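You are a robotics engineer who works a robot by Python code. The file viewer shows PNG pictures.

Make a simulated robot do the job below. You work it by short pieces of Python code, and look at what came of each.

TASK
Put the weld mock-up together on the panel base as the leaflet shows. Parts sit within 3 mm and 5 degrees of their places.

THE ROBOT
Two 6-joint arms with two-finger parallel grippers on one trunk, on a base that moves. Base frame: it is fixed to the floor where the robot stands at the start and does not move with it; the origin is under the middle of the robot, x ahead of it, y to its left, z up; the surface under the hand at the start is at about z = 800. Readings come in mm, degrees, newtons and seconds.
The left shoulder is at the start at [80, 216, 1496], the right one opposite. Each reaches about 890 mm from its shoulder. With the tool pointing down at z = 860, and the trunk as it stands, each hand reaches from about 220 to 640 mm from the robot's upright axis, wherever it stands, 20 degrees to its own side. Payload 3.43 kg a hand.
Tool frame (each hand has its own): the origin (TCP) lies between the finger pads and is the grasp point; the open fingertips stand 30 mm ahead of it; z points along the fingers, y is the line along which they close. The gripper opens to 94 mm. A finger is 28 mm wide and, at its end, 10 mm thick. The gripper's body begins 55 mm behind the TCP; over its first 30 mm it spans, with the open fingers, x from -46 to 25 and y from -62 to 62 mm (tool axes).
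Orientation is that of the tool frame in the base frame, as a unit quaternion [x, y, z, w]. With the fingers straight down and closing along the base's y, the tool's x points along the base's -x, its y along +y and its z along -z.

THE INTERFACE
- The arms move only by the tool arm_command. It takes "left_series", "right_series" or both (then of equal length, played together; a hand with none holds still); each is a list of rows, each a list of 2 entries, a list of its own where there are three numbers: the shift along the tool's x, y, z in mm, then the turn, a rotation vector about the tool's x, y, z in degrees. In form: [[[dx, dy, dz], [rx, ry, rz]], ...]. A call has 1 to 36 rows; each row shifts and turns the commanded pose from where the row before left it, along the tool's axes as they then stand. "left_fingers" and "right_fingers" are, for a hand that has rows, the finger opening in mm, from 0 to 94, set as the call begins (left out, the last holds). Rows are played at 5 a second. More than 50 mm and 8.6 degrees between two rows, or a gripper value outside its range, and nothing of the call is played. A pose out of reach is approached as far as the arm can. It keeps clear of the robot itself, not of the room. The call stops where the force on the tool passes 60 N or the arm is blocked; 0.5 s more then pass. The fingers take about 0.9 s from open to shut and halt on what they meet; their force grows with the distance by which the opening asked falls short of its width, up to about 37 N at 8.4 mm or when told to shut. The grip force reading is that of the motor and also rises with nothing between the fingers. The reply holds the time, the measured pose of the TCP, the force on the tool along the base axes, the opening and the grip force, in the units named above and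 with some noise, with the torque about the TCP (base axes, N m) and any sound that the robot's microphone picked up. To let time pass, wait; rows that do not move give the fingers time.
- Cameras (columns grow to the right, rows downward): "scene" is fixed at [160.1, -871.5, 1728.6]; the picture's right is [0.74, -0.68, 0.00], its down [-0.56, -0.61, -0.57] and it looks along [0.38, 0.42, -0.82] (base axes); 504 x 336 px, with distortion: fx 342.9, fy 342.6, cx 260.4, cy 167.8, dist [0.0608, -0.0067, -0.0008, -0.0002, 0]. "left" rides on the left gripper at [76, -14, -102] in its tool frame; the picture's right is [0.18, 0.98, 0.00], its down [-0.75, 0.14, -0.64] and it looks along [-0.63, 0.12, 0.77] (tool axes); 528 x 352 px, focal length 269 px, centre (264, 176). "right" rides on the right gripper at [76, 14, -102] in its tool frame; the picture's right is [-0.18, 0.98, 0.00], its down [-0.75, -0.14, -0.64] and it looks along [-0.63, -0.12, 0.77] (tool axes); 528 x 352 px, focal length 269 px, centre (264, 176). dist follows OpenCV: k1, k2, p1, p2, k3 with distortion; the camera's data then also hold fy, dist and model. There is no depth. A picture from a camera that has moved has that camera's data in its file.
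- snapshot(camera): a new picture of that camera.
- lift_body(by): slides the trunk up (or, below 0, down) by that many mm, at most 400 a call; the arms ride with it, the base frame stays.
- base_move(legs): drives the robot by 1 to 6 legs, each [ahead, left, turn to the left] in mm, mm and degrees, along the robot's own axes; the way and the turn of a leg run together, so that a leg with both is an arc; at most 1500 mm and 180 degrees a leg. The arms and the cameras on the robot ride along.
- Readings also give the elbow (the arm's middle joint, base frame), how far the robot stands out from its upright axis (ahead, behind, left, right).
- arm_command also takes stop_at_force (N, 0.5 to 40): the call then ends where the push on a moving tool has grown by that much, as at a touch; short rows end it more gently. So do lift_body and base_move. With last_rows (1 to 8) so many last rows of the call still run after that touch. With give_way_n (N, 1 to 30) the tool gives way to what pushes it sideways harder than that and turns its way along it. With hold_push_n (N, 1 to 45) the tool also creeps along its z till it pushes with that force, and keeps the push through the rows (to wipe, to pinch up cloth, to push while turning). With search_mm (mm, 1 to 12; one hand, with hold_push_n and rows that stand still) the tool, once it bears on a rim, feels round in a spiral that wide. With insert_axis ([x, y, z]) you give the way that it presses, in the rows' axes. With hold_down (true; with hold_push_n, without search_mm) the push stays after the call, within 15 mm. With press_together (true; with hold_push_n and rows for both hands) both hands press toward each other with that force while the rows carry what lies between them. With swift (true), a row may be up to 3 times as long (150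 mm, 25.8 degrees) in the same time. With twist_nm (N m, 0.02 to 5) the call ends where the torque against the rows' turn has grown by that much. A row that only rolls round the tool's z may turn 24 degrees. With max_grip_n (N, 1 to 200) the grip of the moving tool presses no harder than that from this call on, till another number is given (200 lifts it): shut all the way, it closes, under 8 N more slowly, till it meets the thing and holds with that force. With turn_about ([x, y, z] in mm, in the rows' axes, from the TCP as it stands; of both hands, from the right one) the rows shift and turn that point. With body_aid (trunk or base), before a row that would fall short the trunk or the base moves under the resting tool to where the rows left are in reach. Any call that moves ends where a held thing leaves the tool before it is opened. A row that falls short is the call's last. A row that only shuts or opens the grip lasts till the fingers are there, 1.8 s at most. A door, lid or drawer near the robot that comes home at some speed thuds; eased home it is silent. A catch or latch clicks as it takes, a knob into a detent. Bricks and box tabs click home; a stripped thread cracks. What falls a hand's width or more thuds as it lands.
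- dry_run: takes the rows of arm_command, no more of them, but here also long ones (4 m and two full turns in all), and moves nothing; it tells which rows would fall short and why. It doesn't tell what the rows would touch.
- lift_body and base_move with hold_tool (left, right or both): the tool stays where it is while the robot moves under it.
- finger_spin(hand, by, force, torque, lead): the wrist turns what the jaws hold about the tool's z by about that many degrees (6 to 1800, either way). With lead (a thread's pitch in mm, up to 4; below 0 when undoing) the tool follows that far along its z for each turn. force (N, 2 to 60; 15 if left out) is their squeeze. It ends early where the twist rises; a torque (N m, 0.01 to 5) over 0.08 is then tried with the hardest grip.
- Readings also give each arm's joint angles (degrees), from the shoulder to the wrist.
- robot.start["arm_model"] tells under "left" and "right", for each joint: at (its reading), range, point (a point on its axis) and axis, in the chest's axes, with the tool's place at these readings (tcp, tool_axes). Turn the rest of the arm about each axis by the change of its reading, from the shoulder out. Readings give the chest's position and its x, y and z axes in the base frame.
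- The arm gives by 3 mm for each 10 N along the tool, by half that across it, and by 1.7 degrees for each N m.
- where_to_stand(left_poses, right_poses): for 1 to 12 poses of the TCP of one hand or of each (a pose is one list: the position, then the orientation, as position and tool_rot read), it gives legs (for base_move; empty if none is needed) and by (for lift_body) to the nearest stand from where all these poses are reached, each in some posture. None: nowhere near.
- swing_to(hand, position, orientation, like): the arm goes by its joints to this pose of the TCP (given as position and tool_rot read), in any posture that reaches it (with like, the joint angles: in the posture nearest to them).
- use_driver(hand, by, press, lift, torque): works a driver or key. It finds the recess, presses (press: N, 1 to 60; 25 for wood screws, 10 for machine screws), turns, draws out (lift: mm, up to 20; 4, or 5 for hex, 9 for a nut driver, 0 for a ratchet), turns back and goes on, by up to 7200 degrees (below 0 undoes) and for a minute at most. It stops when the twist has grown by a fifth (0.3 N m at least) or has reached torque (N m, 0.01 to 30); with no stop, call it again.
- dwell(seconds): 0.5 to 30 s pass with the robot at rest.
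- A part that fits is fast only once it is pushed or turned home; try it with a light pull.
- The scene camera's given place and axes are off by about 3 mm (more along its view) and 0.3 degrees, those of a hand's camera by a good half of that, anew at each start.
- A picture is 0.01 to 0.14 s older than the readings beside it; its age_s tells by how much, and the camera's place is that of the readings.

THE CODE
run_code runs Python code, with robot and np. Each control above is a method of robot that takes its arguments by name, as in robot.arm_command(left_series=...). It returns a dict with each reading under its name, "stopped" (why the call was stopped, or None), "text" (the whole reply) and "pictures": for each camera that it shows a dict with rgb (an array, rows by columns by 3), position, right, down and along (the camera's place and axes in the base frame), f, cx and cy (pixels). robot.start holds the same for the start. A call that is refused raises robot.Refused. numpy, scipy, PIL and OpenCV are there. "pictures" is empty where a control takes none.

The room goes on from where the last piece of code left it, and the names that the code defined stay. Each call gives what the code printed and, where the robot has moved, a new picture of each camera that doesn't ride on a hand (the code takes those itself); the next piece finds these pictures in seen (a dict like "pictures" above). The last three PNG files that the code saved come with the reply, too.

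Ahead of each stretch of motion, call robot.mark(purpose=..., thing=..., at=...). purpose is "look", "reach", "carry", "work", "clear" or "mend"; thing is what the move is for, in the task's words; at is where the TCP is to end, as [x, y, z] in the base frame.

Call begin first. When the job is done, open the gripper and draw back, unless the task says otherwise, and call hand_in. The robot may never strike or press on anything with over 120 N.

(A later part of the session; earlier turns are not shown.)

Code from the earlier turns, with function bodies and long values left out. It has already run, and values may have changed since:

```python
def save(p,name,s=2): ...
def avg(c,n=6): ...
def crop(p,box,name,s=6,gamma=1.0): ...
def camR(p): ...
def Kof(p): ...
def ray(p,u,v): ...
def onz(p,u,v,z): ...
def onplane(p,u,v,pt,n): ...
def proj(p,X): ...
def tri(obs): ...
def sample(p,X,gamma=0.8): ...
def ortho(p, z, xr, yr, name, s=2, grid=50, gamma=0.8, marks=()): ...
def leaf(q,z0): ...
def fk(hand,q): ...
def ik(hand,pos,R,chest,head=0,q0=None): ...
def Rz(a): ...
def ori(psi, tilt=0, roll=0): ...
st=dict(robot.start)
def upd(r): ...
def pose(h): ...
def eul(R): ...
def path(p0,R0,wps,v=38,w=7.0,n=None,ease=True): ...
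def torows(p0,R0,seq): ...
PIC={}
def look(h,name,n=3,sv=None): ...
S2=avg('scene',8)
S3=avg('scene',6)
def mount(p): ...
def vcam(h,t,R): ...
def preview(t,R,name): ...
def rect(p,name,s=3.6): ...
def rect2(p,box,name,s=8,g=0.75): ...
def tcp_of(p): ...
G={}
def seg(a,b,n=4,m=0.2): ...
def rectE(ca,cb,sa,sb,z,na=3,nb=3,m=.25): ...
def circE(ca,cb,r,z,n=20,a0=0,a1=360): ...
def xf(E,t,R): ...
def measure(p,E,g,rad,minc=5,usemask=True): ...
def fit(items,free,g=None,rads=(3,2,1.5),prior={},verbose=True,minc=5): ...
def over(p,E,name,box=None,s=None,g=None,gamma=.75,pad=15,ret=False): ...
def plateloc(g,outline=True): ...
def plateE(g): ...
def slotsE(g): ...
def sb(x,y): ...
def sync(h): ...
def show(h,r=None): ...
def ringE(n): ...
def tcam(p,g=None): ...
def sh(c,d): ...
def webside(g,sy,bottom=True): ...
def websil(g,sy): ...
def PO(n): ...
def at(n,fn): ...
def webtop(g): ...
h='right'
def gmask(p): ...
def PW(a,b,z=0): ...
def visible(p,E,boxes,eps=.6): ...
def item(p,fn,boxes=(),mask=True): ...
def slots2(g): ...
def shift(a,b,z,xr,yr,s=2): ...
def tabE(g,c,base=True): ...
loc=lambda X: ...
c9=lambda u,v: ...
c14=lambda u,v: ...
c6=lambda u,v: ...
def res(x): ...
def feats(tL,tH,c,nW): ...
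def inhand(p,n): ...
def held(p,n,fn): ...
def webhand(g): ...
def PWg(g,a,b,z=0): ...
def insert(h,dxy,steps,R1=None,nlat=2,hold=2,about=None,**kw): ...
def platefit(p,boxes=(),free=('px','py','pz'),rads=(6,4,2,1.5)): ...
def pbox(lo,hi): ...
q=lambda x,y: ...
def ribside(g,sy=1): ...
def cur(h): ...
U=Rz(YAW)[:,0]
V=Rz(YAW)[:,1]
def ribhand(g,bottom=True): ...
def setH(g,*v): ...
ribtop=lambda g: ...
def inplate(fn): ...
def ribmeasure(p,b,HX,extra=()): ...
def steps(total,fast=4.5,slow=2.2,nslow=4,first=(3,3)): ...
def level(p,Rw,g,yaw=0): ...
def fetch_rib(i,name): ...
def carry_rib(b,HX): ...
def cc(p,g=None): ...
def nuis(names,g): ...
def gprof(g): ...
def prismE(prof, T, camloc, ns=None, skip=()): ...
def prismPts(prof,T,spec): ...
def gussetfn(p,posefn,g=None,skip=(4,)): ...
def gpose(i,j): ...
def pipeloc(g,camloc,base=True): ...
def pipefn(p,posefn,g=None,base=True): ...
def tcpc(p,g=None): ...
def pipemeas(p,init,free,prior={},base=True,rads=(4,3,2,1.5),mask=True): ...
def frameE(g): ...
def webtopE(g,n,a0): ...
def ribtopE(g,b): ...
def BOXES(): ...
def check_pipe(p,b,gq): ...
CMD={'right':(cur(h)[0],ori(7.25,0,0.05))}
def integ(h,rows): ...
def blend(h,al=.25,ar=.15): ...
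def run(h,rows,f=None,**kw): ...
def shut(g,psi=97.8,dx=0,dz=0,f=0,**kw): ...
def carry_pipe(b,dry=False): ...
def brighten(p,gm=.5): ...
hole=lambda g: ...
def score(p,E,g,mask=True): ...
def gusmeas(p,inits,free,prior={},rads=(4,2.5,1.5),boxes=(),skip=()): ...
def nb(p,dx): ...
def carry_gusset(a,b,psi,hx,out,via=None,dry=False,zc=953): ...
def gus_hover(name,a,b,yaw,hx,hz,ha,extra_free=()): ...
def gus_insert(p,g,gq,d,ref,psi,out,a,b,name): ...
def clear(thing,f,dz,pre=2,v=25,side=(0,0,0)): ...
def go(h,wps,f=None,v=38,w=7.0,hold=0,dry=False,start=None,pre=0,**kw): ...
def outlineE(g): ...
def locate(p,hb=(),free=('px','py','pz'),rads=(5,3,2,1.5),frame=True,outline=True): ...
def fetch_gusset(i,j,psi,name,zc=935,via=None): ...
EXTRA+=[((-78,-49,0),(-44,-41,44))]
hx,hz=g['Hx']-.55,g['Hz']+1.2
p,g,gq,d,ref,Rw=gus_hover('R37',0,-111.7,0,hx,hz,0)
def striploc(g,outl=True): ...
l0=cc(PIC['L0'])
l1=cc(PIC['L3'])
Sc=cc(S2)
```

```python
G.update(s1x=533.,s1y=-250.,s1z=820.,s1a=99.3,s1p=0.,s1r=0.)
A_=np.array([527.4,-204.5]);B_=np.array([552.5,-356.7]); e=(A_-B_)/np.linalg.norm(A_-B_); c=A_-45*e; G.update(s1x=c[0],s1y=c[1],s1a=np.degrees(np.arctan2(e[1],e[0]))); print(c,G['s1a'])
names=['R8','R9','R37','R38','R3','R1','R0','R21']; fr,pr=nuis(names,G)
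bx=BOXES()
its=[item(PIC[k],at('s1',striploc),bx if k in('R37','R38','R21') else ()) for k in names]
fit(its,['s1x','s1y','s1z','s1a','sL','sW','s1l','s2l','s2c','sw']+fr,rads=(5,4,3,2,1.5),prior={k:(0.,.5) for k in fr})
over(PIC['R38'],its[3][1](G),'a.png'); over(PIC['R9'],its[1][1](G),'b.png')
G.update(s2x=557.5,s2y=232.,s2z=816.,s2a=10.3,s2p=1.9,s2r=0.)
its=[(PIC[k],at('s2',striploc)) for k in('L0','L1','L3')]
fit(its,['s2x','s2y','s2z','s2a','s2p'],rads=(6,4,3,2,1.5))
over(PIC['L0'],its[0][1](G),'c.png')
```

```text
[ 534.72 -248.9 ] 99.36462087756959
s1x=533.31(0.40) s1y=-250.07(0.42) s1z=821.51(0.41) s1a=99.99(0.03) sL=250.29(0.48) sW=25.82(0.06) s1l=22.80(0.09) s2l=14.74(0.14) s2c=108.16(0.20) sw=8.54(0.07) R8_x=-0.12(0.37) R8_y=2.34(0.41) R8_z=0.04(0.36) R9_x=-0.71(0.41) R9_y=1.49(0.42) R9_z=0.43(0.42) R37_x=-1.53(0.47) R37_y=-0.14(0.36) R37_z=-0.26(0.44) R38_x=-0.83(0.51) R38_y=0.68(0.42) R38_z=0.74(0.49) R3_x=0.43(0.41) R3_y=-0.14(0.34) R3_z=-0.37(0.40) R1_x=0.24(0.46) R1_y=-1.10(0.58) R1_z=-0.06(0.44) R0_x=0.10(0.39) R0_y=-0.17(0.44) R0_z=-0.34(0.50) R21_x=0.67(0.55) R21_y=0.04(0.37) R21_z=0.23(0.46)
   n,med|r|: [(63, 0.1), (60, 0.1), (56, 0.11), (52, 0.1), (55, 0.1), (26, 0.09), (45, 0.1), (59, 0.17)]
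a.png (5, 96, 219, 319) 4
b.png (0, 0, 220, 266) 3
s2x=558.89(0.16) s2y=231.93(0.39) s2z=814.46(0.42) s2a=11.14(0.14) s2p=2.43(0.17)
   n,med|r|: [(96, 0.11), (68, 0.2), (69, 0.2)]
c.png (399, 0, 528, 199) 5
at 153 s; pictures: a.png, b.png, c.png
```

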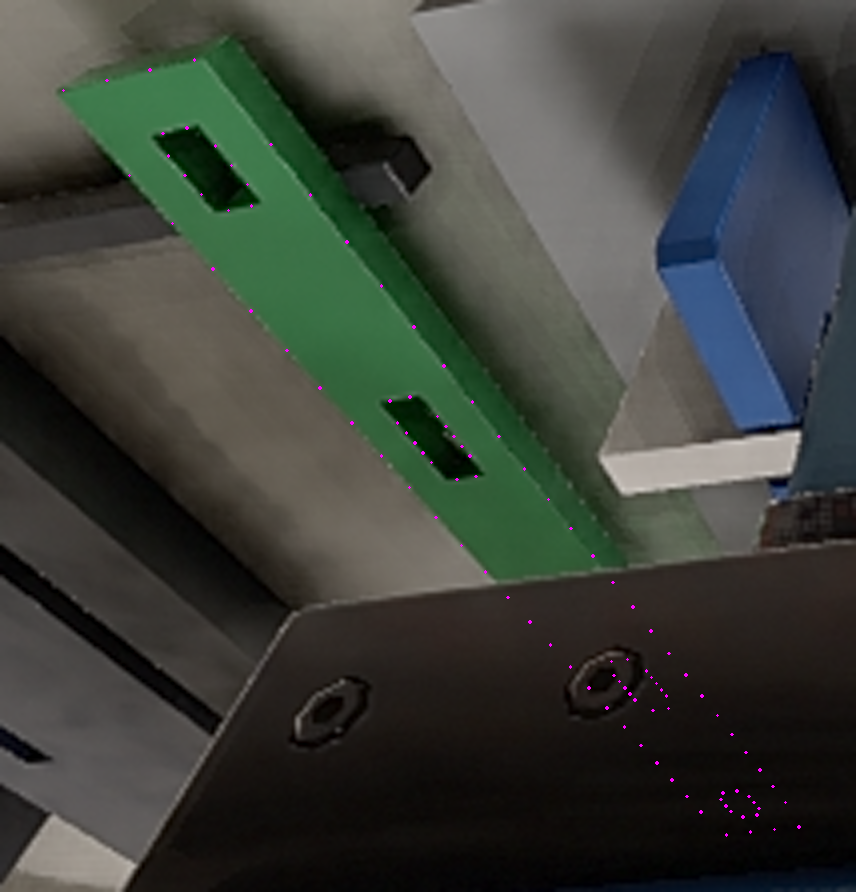

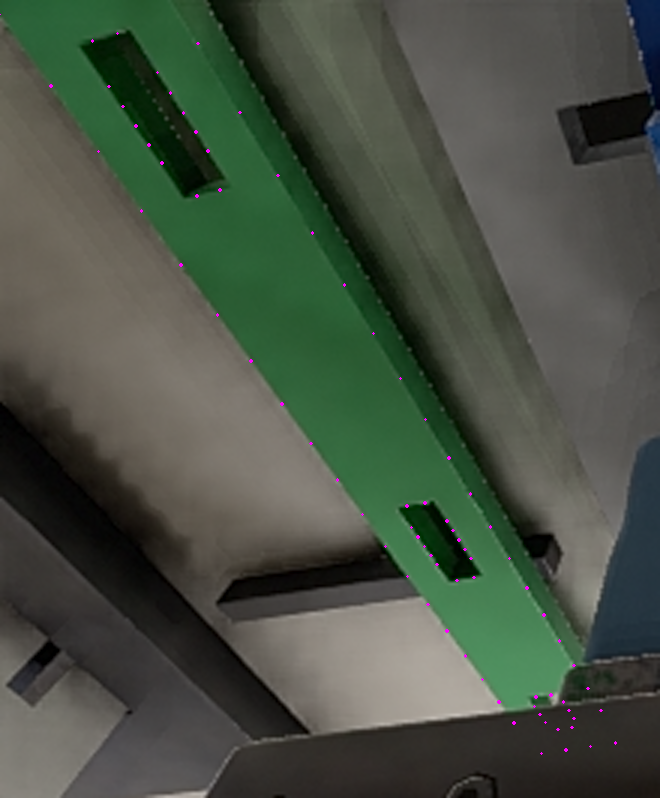

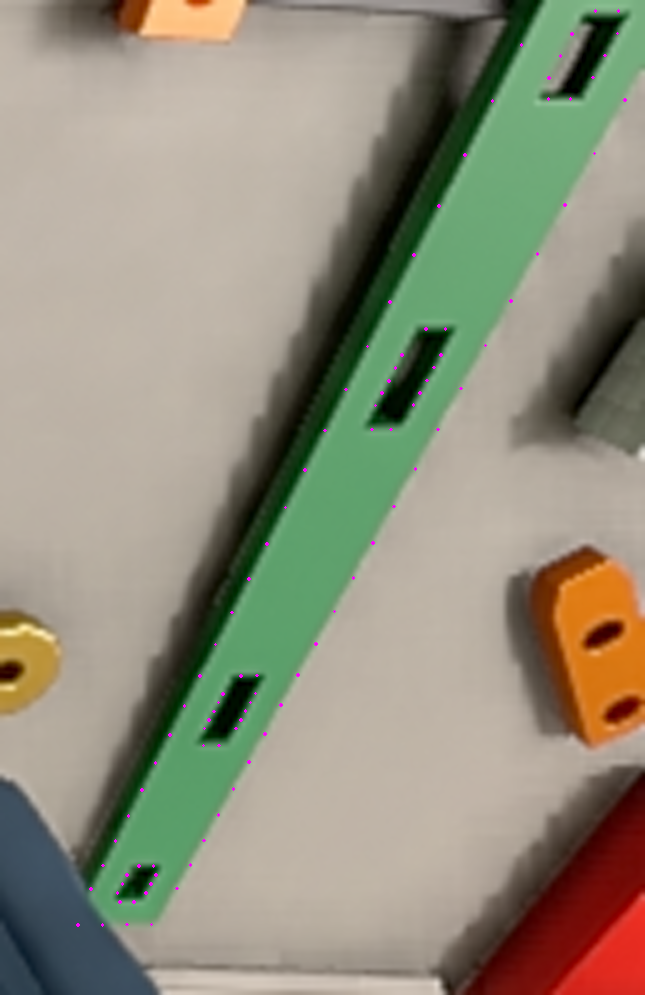

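```python
G.update(s2c=108.,sL=250.,sW=25.9,s1l=22.75,s2l=14.7,sw=8.6)
EXTRA+=[((-4,-128.5,0),(4,-94.5,44))]
clear('third gusset',24,58,side=-2*V)
CMD['left']=cur('left'); print(eul(CMD['left'][1]))
robot.mark(purpose='reach',thing='left green strip',at=[559,232,905])
r=go('left',[((550,150,945),ori(8)),((557,232,905),ori(11.1),28)],f=44,hold=2)
p=look('left','L4',4,'a.png')
```

```text
right t=155.6 [ 419.77 -370.27  922.05] ypr [98.01 -0.02 -0.1 ] F [-0.4, 0.1, 0.2] T [0.04, 0.01, 0.02] open 23.9 gf 0.1 stop: None
    meas-cmd [-0.5  -1.66  1.1 ] [ 0.11 -0.03  0.28]
[ 0.04 -0.15  0.03]
left t=158.2 [559.26 231.88 902.93] ypr [10.87  0.05 -0.26] F [-0.3, 1.1, 0.8] T [-0.01, -0.04, 0.01] open 44.8 gf 0.1 stop: None
    meas-cmd [ 0.73  0.09 -0.99] [-0.25 -0.1  -0.23]
at 158 s; pictures: scene, a.png
```

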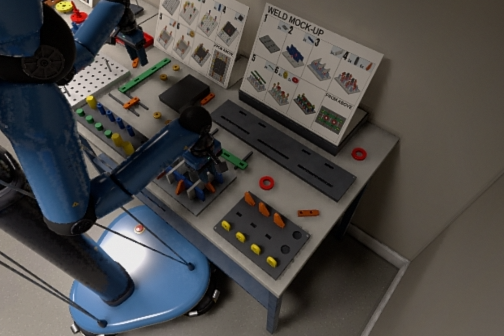

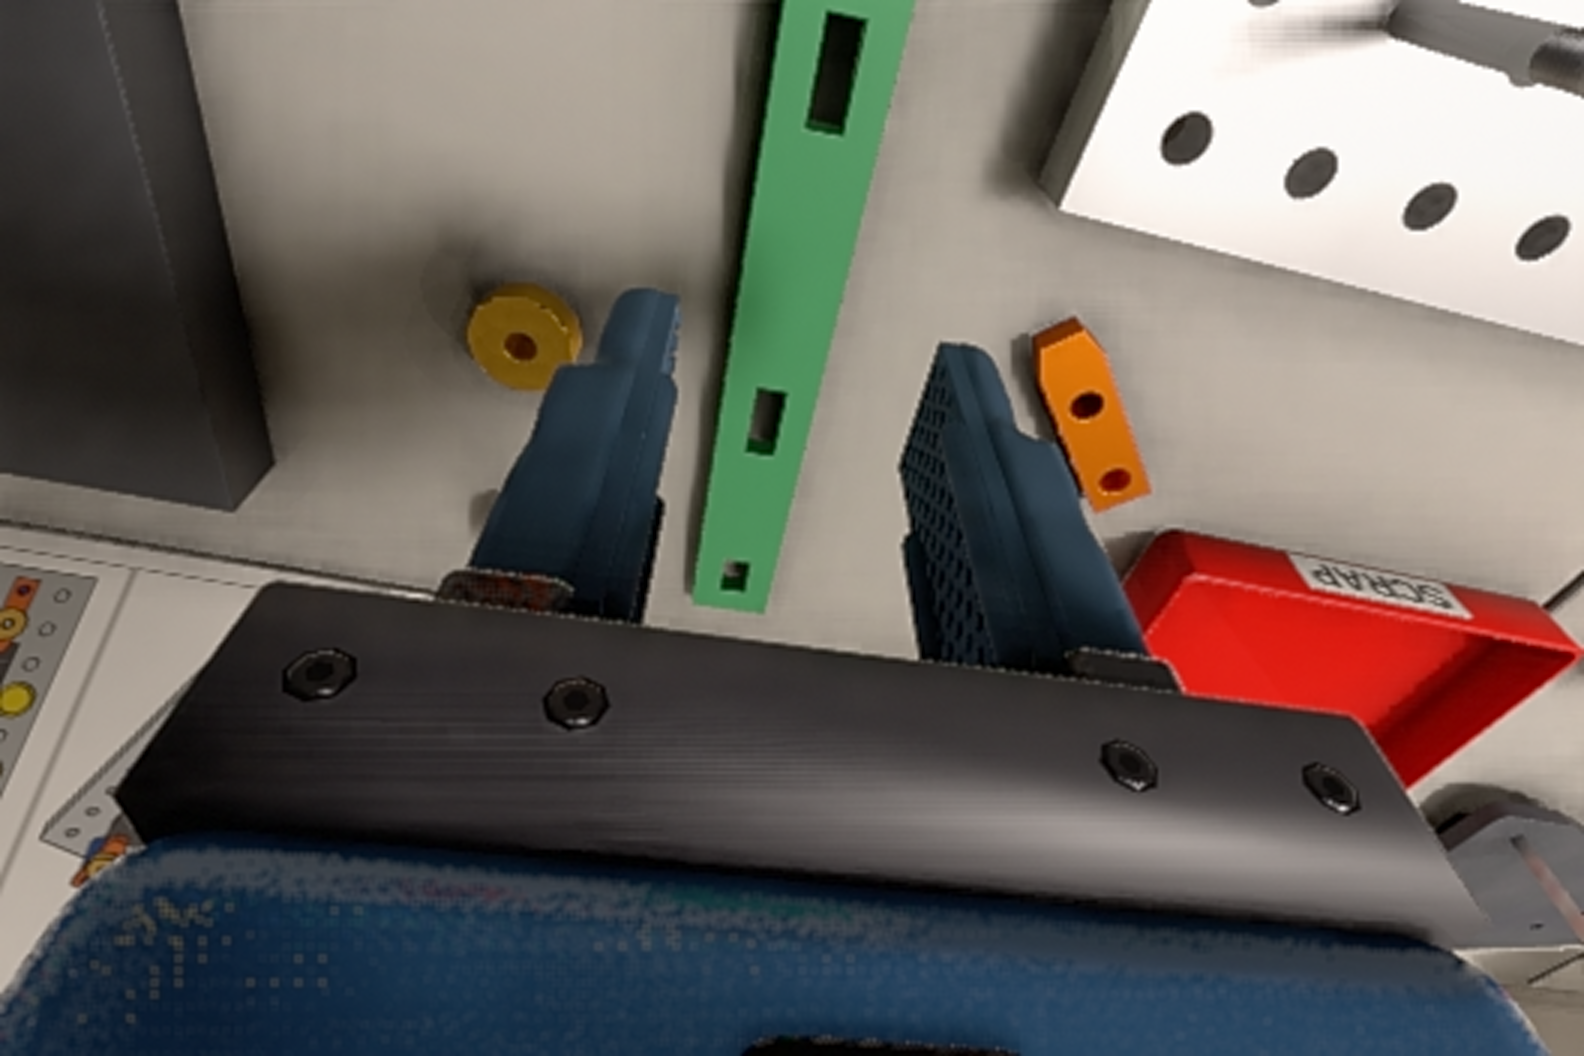

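```python
g=fetch_gusset(1,0,97.8,'R39',zc=925)
hx,hz=g['Hx']-.55,g['Hz']+1.2
carry_gusset(0,111.7,-82.2,hx,(0,1),dry=True)
```

```text
right t=160.4 [ 478.79 -483.48  865.28] ypr [97.98  0.32 -0.03] F [-0.1, 0.0, -0.1] T [-0.05, 0.0, -0.03] open 26.1 gf 0.0 stop: None
    meas-cmd [ 0.67  0.1  -0.61] [0.32 0.02 0.18]
Hx=-0.63(0.22) Hy=-0.69(0.05) Hz=44.78(0.33)
   n,med|r|: [(57, 0.2)]
score 49
a.png (221, 59, 307, 215) 6
32 every row is in reach
at 160 s; pictures: scene, a.png
```

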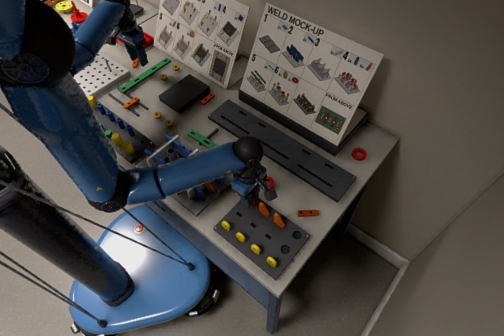

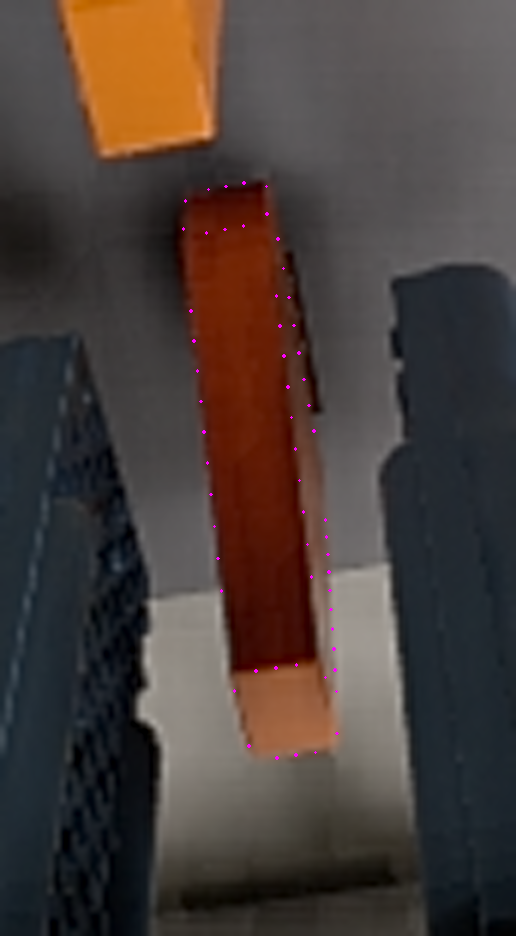

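```python
shut(g,97.8); assert 5<st['right_opening']<9
r=carry_gusset(0,111.7,-82.2,hx,(0,1),zc=955)
p,g,gq,d,ref,Rw=gus_hover('R40',0,111.7,0,hx,hz,0)
```

```text
right t=161.4 [ 478.99 -483.49  865.08] ypr [97.98  0.32 -0.03] F [1.2, -0.3, -0.2] T [0.04, 0.0, 0.02] open 6.8 gf 36.7 stop: None
    meas-cmd [ 0.29  0.01 -0.71] [0.32 0.02 0.18]
right t=167.9 [ 390.43 -134.93  884.07] ypr [-82.48   0.22  -0.1 ] F [-0.1, 0.2, -0.5] T [0.0, 0.03, -0.01] open 6.8 gf 36.9 stop: None
    meas-cmd [ 1.98  1.58 -0.07] [-0.23  0.07 -0.28]
px=404.77(0.05) py=-252.14(0.09) pz=816.70(0.13)
   n,med|r|: [(1, 0.71), (41, 0.24), (25, 0.29)]
Hx=-1.62(0.12) Hy=-0.33(0.14) Hp=0.11(0.53) Hr=-0.01(0.40)
   n,med|r|: [(12, 0.35)]
score 8
delta [ -0.64  -4.7  -21.4 ] plate [ -1.27  -4.57 -21.4 ] [-82.48  -0.11  -0.11]
a.png (0, 0, 528, 240) 3
at 168 s; pictures: scene, a.png
```

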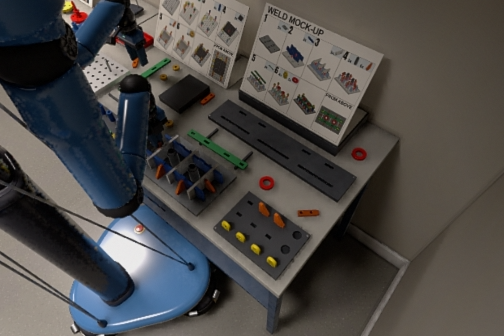

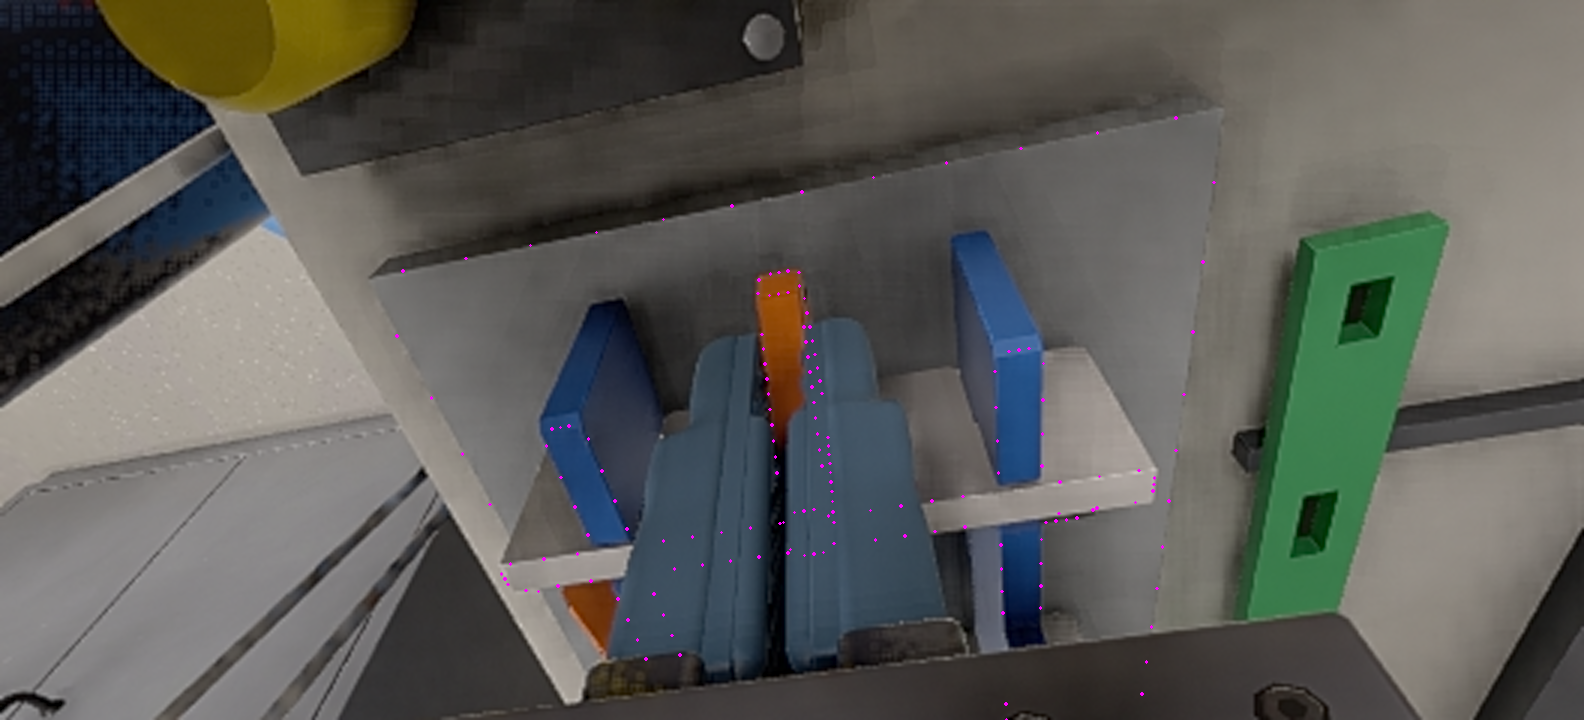

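```python
gus_insert(p,g,gq,d,ref,-82.2,(0,1),0,111.7,'R41')
```

```text
right t=170.7 [ 388.16 -140.34  863.64] ypr [-81.97   0.01   0.07] F [-0.4, -0.3, 3.2] T [-0.08, -0.02, 0.0] open 6.8 gf 37.4 stop: None
    read [388.1, -141.7, 864.3] meanF [-0.54, 0.15, 3.6] 
    meas-cmd [0.75 0.52 0.94] [-0.2  -0.01 -0.01]
px=403.07(0.04) py=-252.83(0.08) pz=817.88(0.09)
   n,med|r|: [(0, None), (40, 0.23), (22, 0.34)]
Hx=-1.69(0.10) Hy=-0.26(0.15)
   n,med|r|: [(11, 0.19)]
score 8
in plate [ 0.3   0.08 -0.21]
a.png (0, 0, 528, 240) 3
at 171 s; pictures: scene, a.png
```

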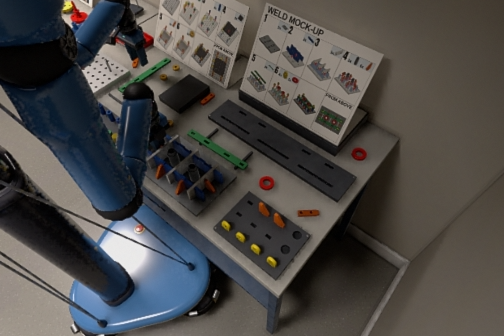

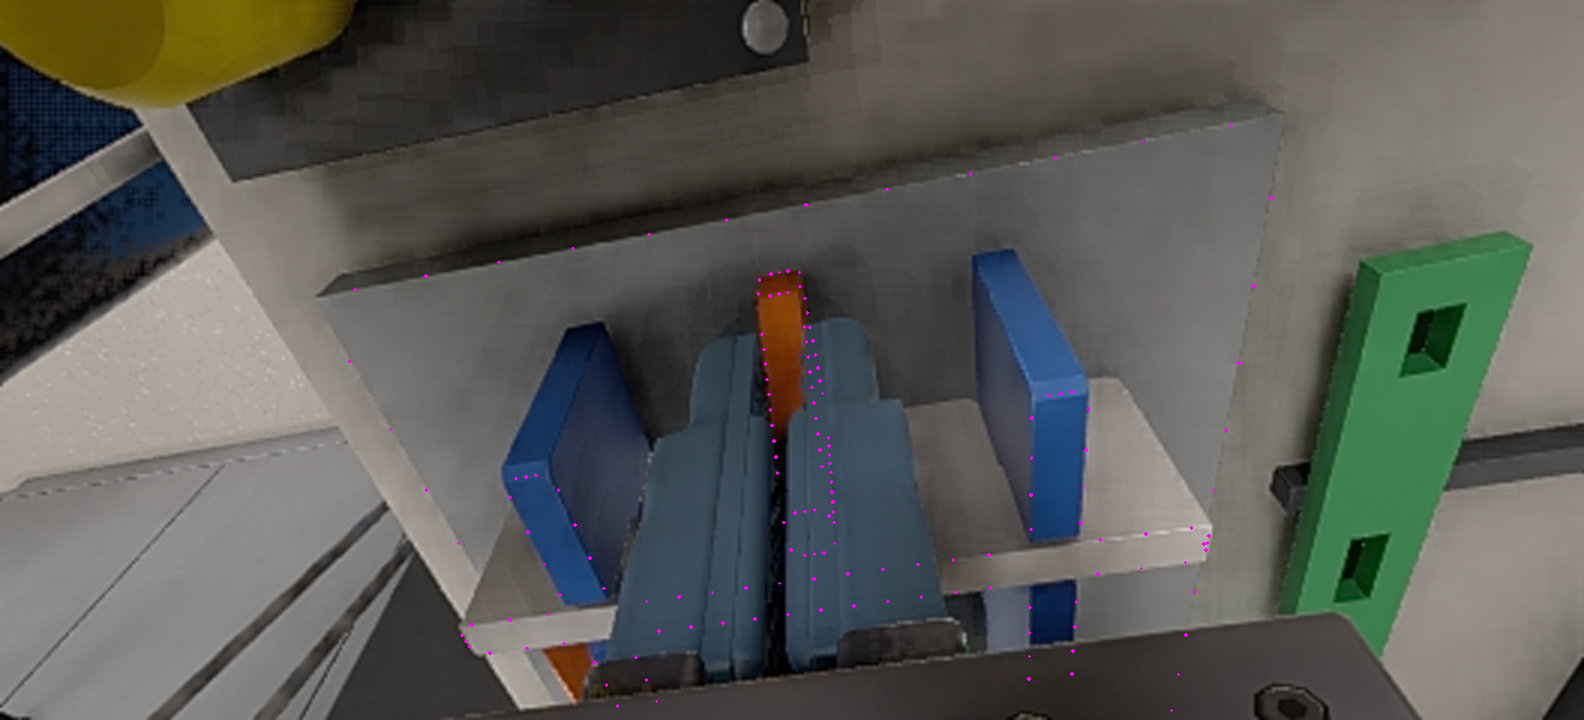

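```python
def fetch_gusset(i,j,psi,name,zc=935,via=None,off=1.0):
    t0,R0_=CMD[h]; ps0=eul(R0_)[0]; g0=gpose(i,j)(G)[0].copy(); g0[2]=866.6; g0=g0+ori(psi)@[off,0,0]
    robot.mark(purpose='reach',thing='orange gusset',at=[float(x) for x in g0])
    a=t0*.88+g0*.12; a[2]=max(zc,t0[2]); b=t0*.08+g0*.92; b[2]=925
    first=[(a,ori(ps0+.12*(psi-ps0)))] if via is None else [(v_[:3],ori(v_[3])) for v_ in via]
    go(h,first+[(b,ori(ps0+.93*(psi-ps0))),(g0+[0,0,32],ori(psi),25),(g0,None,20)],hold=2,w=8,f=26)
    p=look(h,name,4); ha=0 if psi>0 else 180
    g,fn=gusmeas(p,[(hx-off,hy,46,ha,0,0) for hx in(-2.5,0,2.5) for hy in(-2,0,2)],['Hx','Hy','Hz'],{'Hz':(46,1.5)})
    over(p,fn(g),'a.png',pad=30); return g
EXTRA+=[((-4,94.5,0),(4,128.5,44))]
clear('fourth gusset',24,62,side=2*V)
g=fetch_gusset(1,1,-82.2,'R42',zc=938,off=-0.5)
```

```text
right t=172.8 [ 387.6  -137.35  924.55] ypr [-82.04  -0.19   0.22] F [0.7, 0.2, -1.2] T [-0.02, 0.02, 0.0] open 23.7 gf 0.1 stop: None
    meas-cmd [-0.31  1.46  0.27] [ 0.05 -0.13 -0.07]
right t=176.4 [ 485.71 -536.21  866.29] ypr [-82.43  -0.06  -0.06] F [0.2, 1.9, 0.5] T [-0.02, 0.03, 0.0] open 25.8 gf 0.1 stop: None
    meas-cmd [ 0.57  0.08 -0.66] [ 0.05  0.06 -0.23]
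Hx=1.97(0.33) Hy=0.55(0.08) Hz=45.56(0.58)
   n,med|r|: [(59, 0.21)]
score 44
a.png (221, 54, 306, 174) 8
at 176 s; pictures: scene, a.png
```

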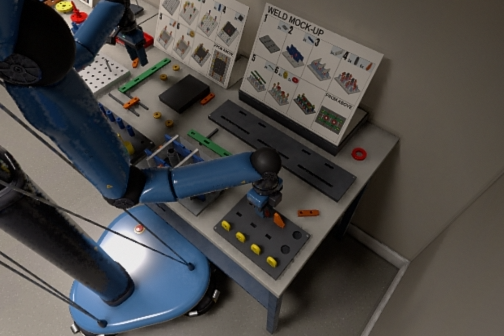

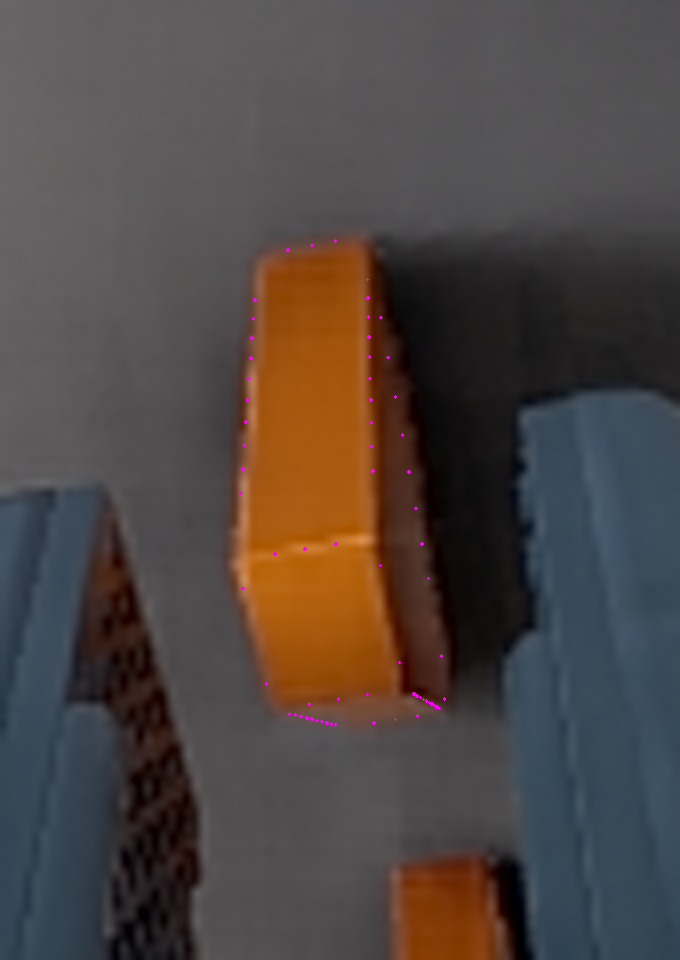

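```python
hx,hz=g['Hx']-.35-0.8,g['Hz']+.8
shut(g,-82.2,dx=0.8); assert 5<st['right_opening']<9
r=carry_gusset(61.65,45,7.8,hx,(1,0),zc=953)
p,g,gq,d,ref,Rw=gus_hover('R43',61.65,45,0,hx,hz,180)
over(p,gussetfn(p,inhand(p,'H'),gq,skip=())(gq),'b.png',box=(225,50,300,170),s=8)
```

```text
right t=177.4 [ 485.61 -536.14  866.41] ypr [-82.42  -0.05  -0.12] F [-0.4, -0.1, 0.1] T [0.0, 0.0, 0.02] open 6.8 gf 37.1 stop: None
    meas-cmd [-0.4  -0.33 -0.03] [ 0.04  0.13 -0.22]
right t=181.7 [ 462.34 -199.94  885.19] ypr [ 7.78 -0.06 -0.08] F [-0.7, 0.5, 0.2] T [-0.02, 0.02, 0.04] open 6.8 gf 36.9 stop: None
    meas-cmd [-0.43 -0.33 -0.5 ] [-0.09  0.05 -0.02]
px=403.51(0.05) py=-253.37(0.03) pz=818.20(0.08)
   n,med|r|: [(3, 0.1), (86, 0.19), (13, 0.11)]
Hx=0.32(0.14) Hy=0.93(0.30) Hp=0.55(0.21) Hr=0.13(0.45)
   n,med|r|: [(9, 0.18)]
score 6
delta [ -3.43  -1.27 -20.63] plate [ -3.57  -0.79 -20.63] [-172.22    0.49    0.21]
a.png (0, 0, 528, 240) 3
b.png (225, 50, 300, 170) 8
at 182 s; pictures: scene, a.png, b.png
```

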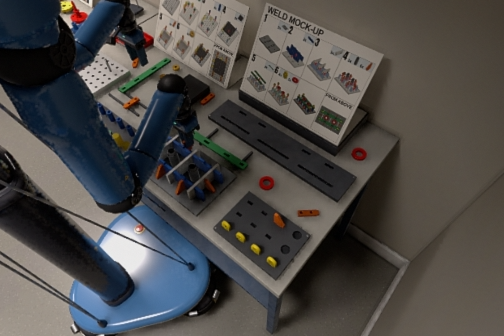

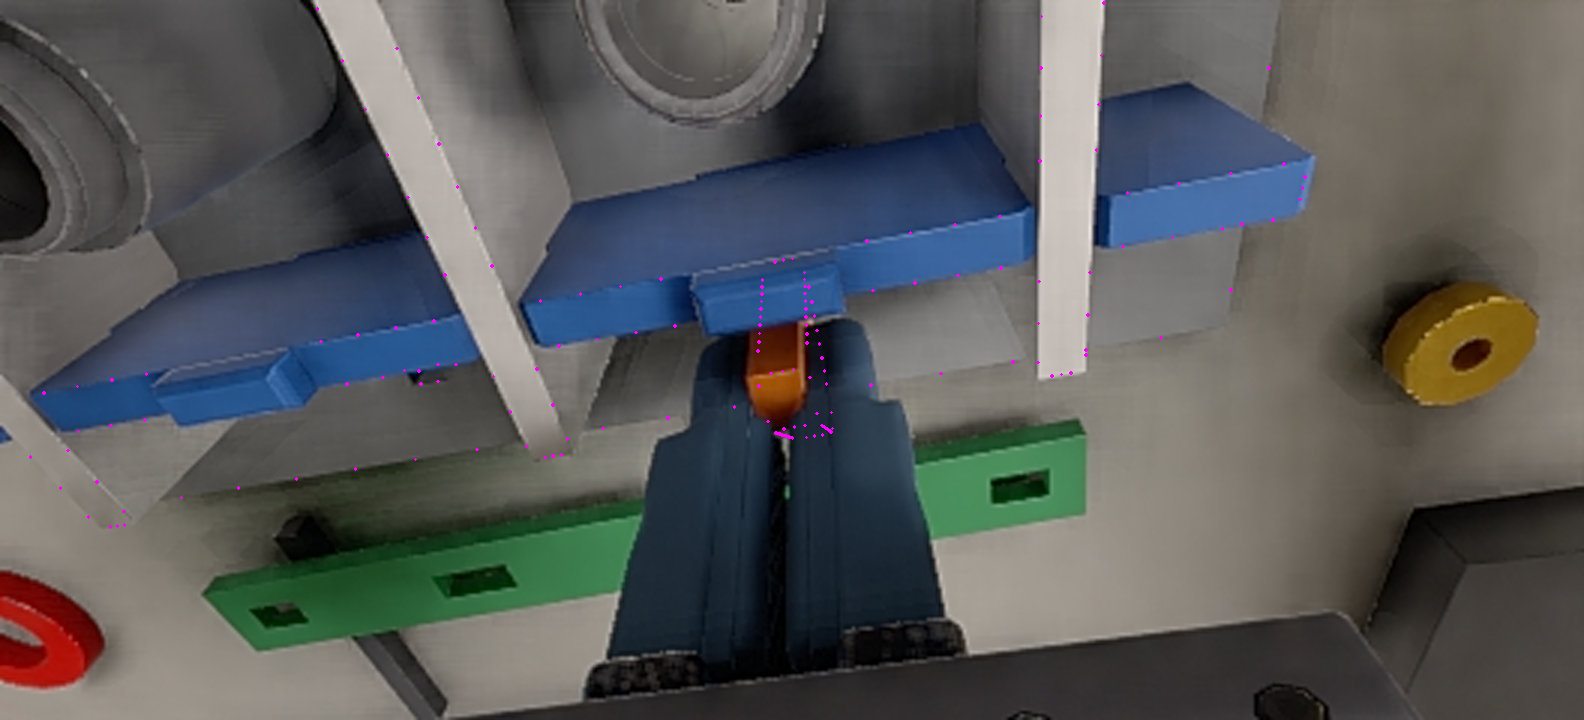

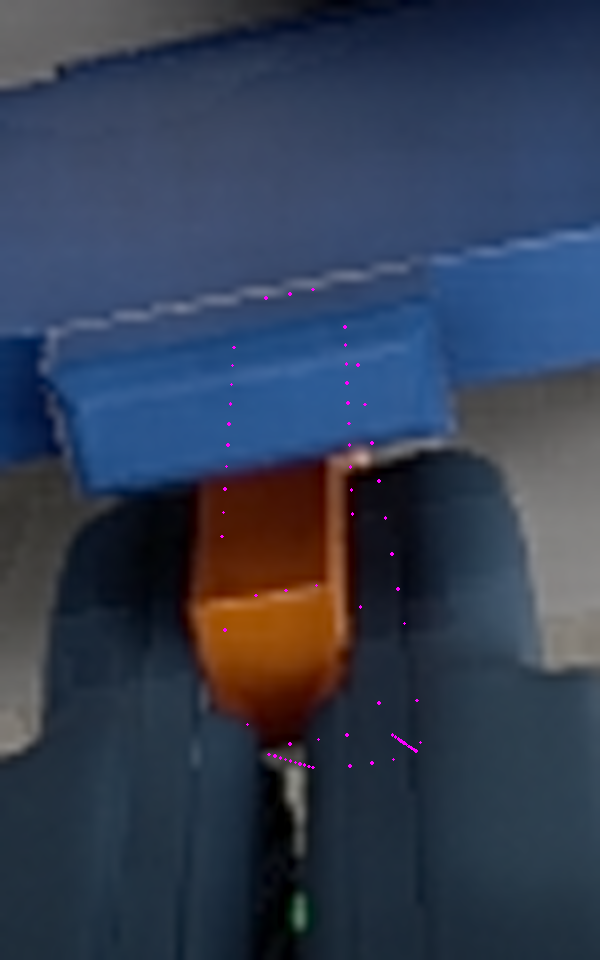

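```python
def gusB(p,g,a,b,hx,hz):
    gq=setH(dict(G),hx,-.25,hz,180,0,0)
    fn=held(p,'H',lambda g:seg((g['gi'],-2.5,g['gH']),(g['gi'],2.5,g['gH']),5,0.))
    fit([(p,fn,False)],['Hx'],g=gq,rads=(3,2,1.5))
    w,Rw=inhand(p,'H')(gq); ref=w+Rw@[0,0,-6]; d=PWg(g,a,b,-6)-ref; print('delta',d,'plate',Rz(-7.8)@d)
    over(p,gussetfn(p,inhand(p,'H'),gq,skip=())(gq),'b.png',box=(225,90,300,160),s=8)
    return gq,d,ref
gq,d,ref=gusB(p,g,61.65,45,hx,hz)
```

```text
Hx=0.88(0.08)
   n,med|r|: [(5, 0.12)]
delta [ -2.98  -0.03 -20.64] plate [ -2.95   0.37 -20.64]
b.png (225, 90, 300, 160) 8
at 182 s; pictures: b.png
```

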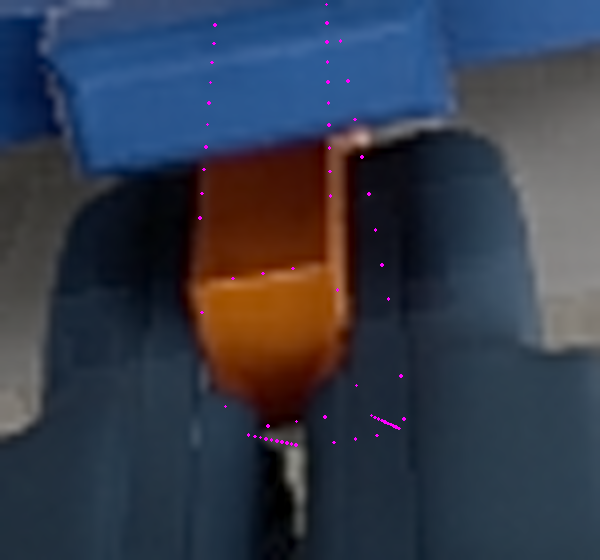

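```python
def gusB_insert(gq,d,ref,a,b,name):
    r=insert(h,d+0.15*U,steps(-d[2]+1.5,fast=2.6,first=(1.5,2)),ori(7.8),about=ref,stop_at_force=8)
    p=look(h,name,3); t,R=tcp_of(p); hx,hz=gq['Hx'],gq['Hz']
    g,its=locate(p,[(t,R,(hx-18,-5,0),(hx+18,5,hz+1))])
    gusB(p,g,a,b,hx,hz)
    over(p,np.vstack([i[1](g) for i in its]),'a.png',box=(0,0,528,240),s=3)
gusB_insert(gq,d,ref,61.65,45,'R44')
```

```text
right t=184.5 [ 459.67 -199.    863.68] ypr [ 7.72 -0.16 -0.16] F [0.0, -0.2, 3.2] T [-0.02, 0.02, 0.01] open 6.8 gf 37.1 stop: None
    read [459.2, -198.4, 864.5] meanF [-0.48, -0.51, 3.58] 
    meas-cmd [-0.85  0.87  0.39] [-0.25  0.18 -0.1 ]
px=403.60(0.04) py=-252.47(0.03) pz=817.45(0.06)
   n,med|r|: [(0, None), (83, 0.2), (13, 0.3)]
Hx=0.63(0.10)
   n,med|r|: [(5, 0.2)]
delta [-0.37 -0.03  0.13] plate [-0.37  0.02  0.13]
b.png (225, 90, 300, 160) 8
a.png (0, 0, 528, 240) 3
at 185 s; pictures: scene, b.png, a.png
```

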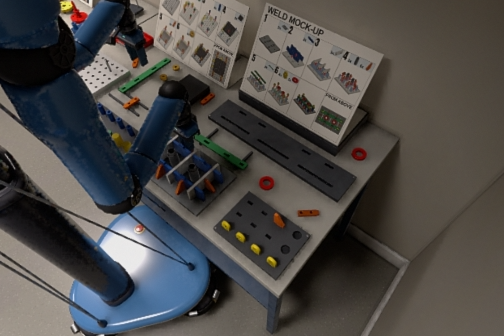

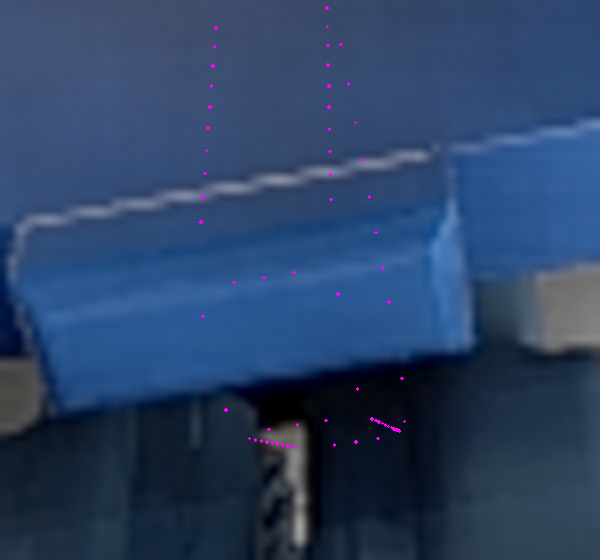

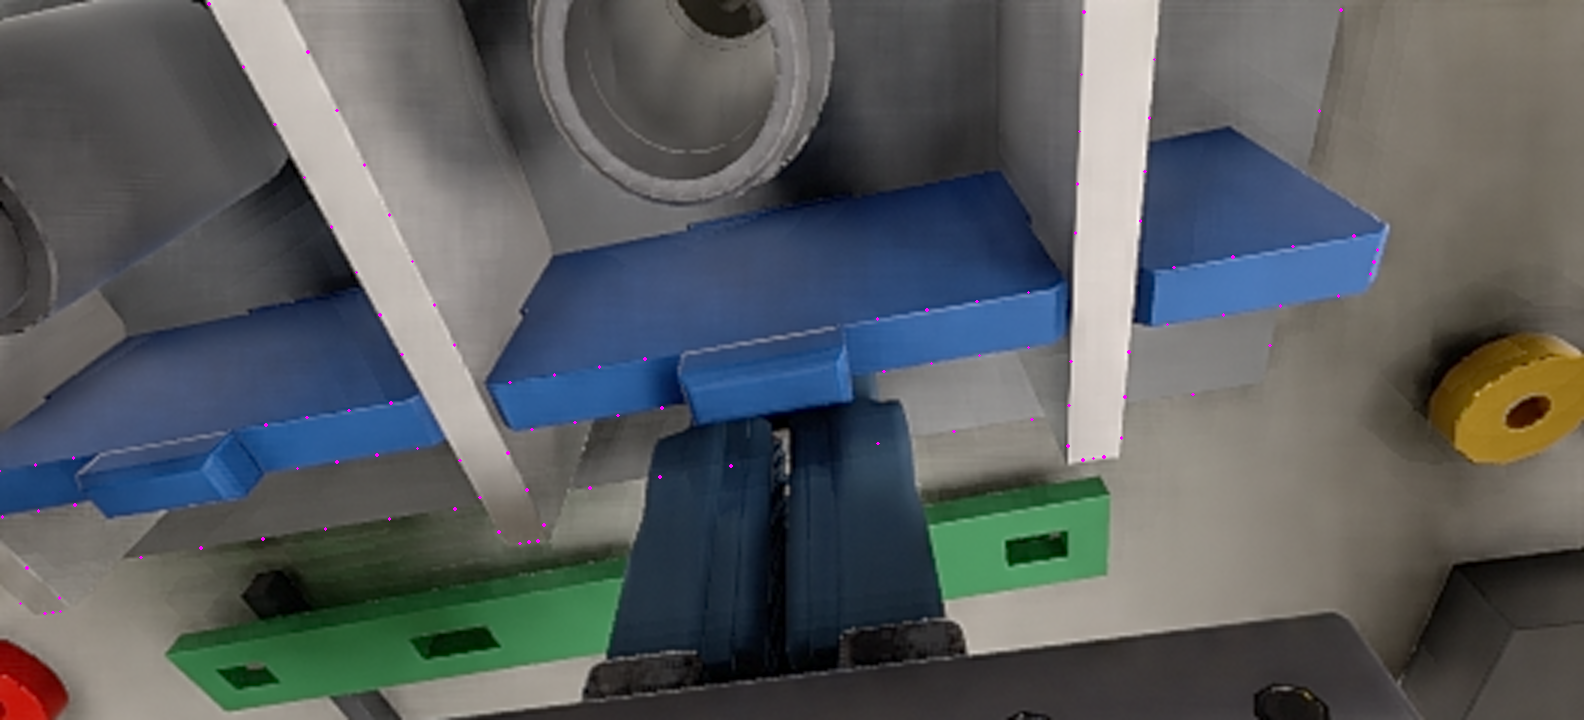

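```python
EXTRA+=[((44,41,0),(78,49,44))]
clear('fifth gusset',24,60,side=2*U)
g=fetch_gusset(1,2,-82.2,'R45',zc=935,off=0.3)
```

```text
right t=186.6 [ 460.36 -199.09  923.69] ypr [7.82 0.19 0.05] F [-0.3, -0.1, 0.0] T [0.0, 0.04, 0.01] open 23.7 gf 0.0 stop: None
    meas-cmd [-0.92  0.2   0.36] [ 0.04 -0.17  0.02]
right t=190.2 [ 493.58 -590.51  866.7 ] ypr [-82.13  -0.33   0.07] F [-0.1, -0.7, -0.4] T [0.01, 0.03, -0.02] open 25.9 gf 0.1 stop: None
    meas-cmd [0.44 0.14 0.4 ] [ 0.34 -0.03  0.07]
Hx=-0.00(0.36) Hy=0.10(0.08) Hz=45.82(0.58)
   n,med|r|: [(63, 0.2)]
score 51
a.png (221, 57, 306, 177) 8
at 190 s; pictures: scene, a.png
```

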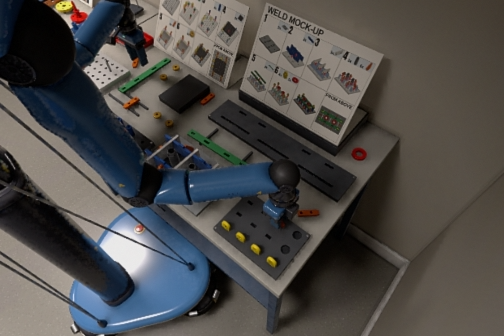

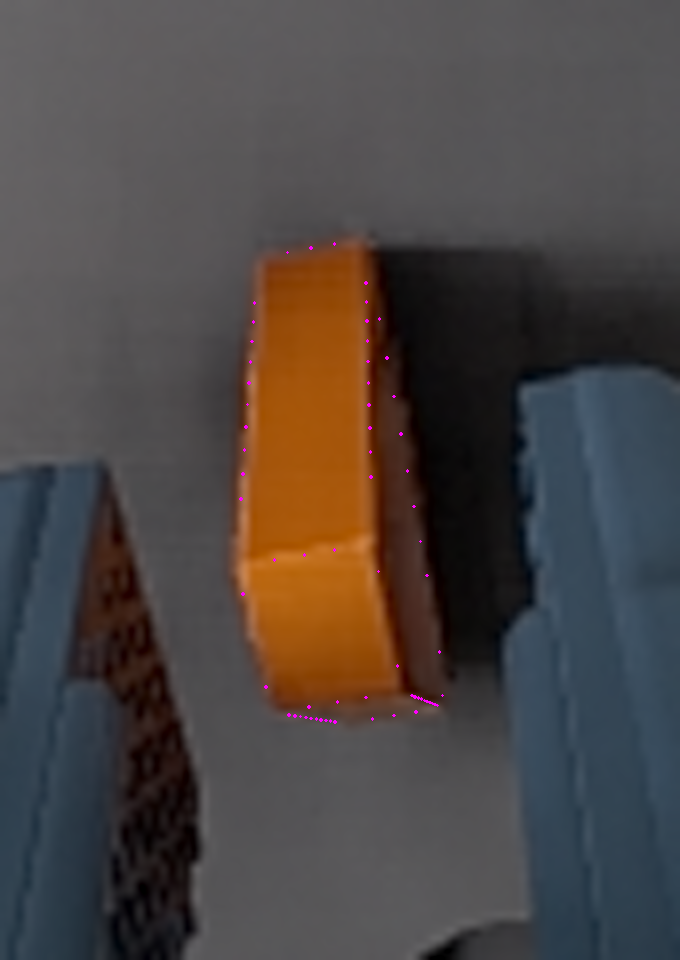

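```python
hx,hz=g['Hx']-.35+.5,g['Hz']+.8
shut(g,-82.2,dx=-0.5); assert 5<st['right_opening']<9
r=carry_gusset(61.65,-45,7.8,hx,(1,0),zc=945)
p=look(h,'R46',4); t,R=tcp_of(p)
g,its=locate(p,[(t,R,(hx-18,-5,0),(hx+18,5,hz+1))])
gq,d,ref=gusB(p,g,61.65,-45,hx,hz)
over(p,np.vstack([i[1](g) for i in its]),'a.png',box=(0,0,528,240),s=3)
```

```text
right t=191.3 [ 493.88 -590.54  866.41] ypr [-82.13  -0.32   0.07] F [0.2, -0.5, -0.4] T [0.01, 0.06, 0.0] open 6.5 gf 37.4 stop: None
    meas-cmd [0.25 0.55 0.01] [ 0.33 -0.03  0.07]
right t=195.6 [ 474.13 -290.31  884.69] ypr [ 7.66  0.17 -0.06] F [-0.4, -0.2, -0.2] T [0.01, -0.01, 0.04] open 6.5 gf 36.9 stop: None
    meas-cmd [-0.93 -1.55 -0.51] [-0.03 -0.17 -0.14]
px=403.64(0.06) py=-253.98(0.04) pz=818.30(0.11)
   n,med|r|: [(0, None), (77, 0.2), (10, 0.4)]
Hx=-0.52(0.08)
   n,med|r|: [(5, 0.13)]
delta [ -4.01   0.32 -19.76] plate [ -3.93   0.86 -19.76]
b.png (225, 90, 300, 160) 8
a.png (0, 0, 528, 240) 3
at 196 s; pictures: scene, b.png, a.png
```

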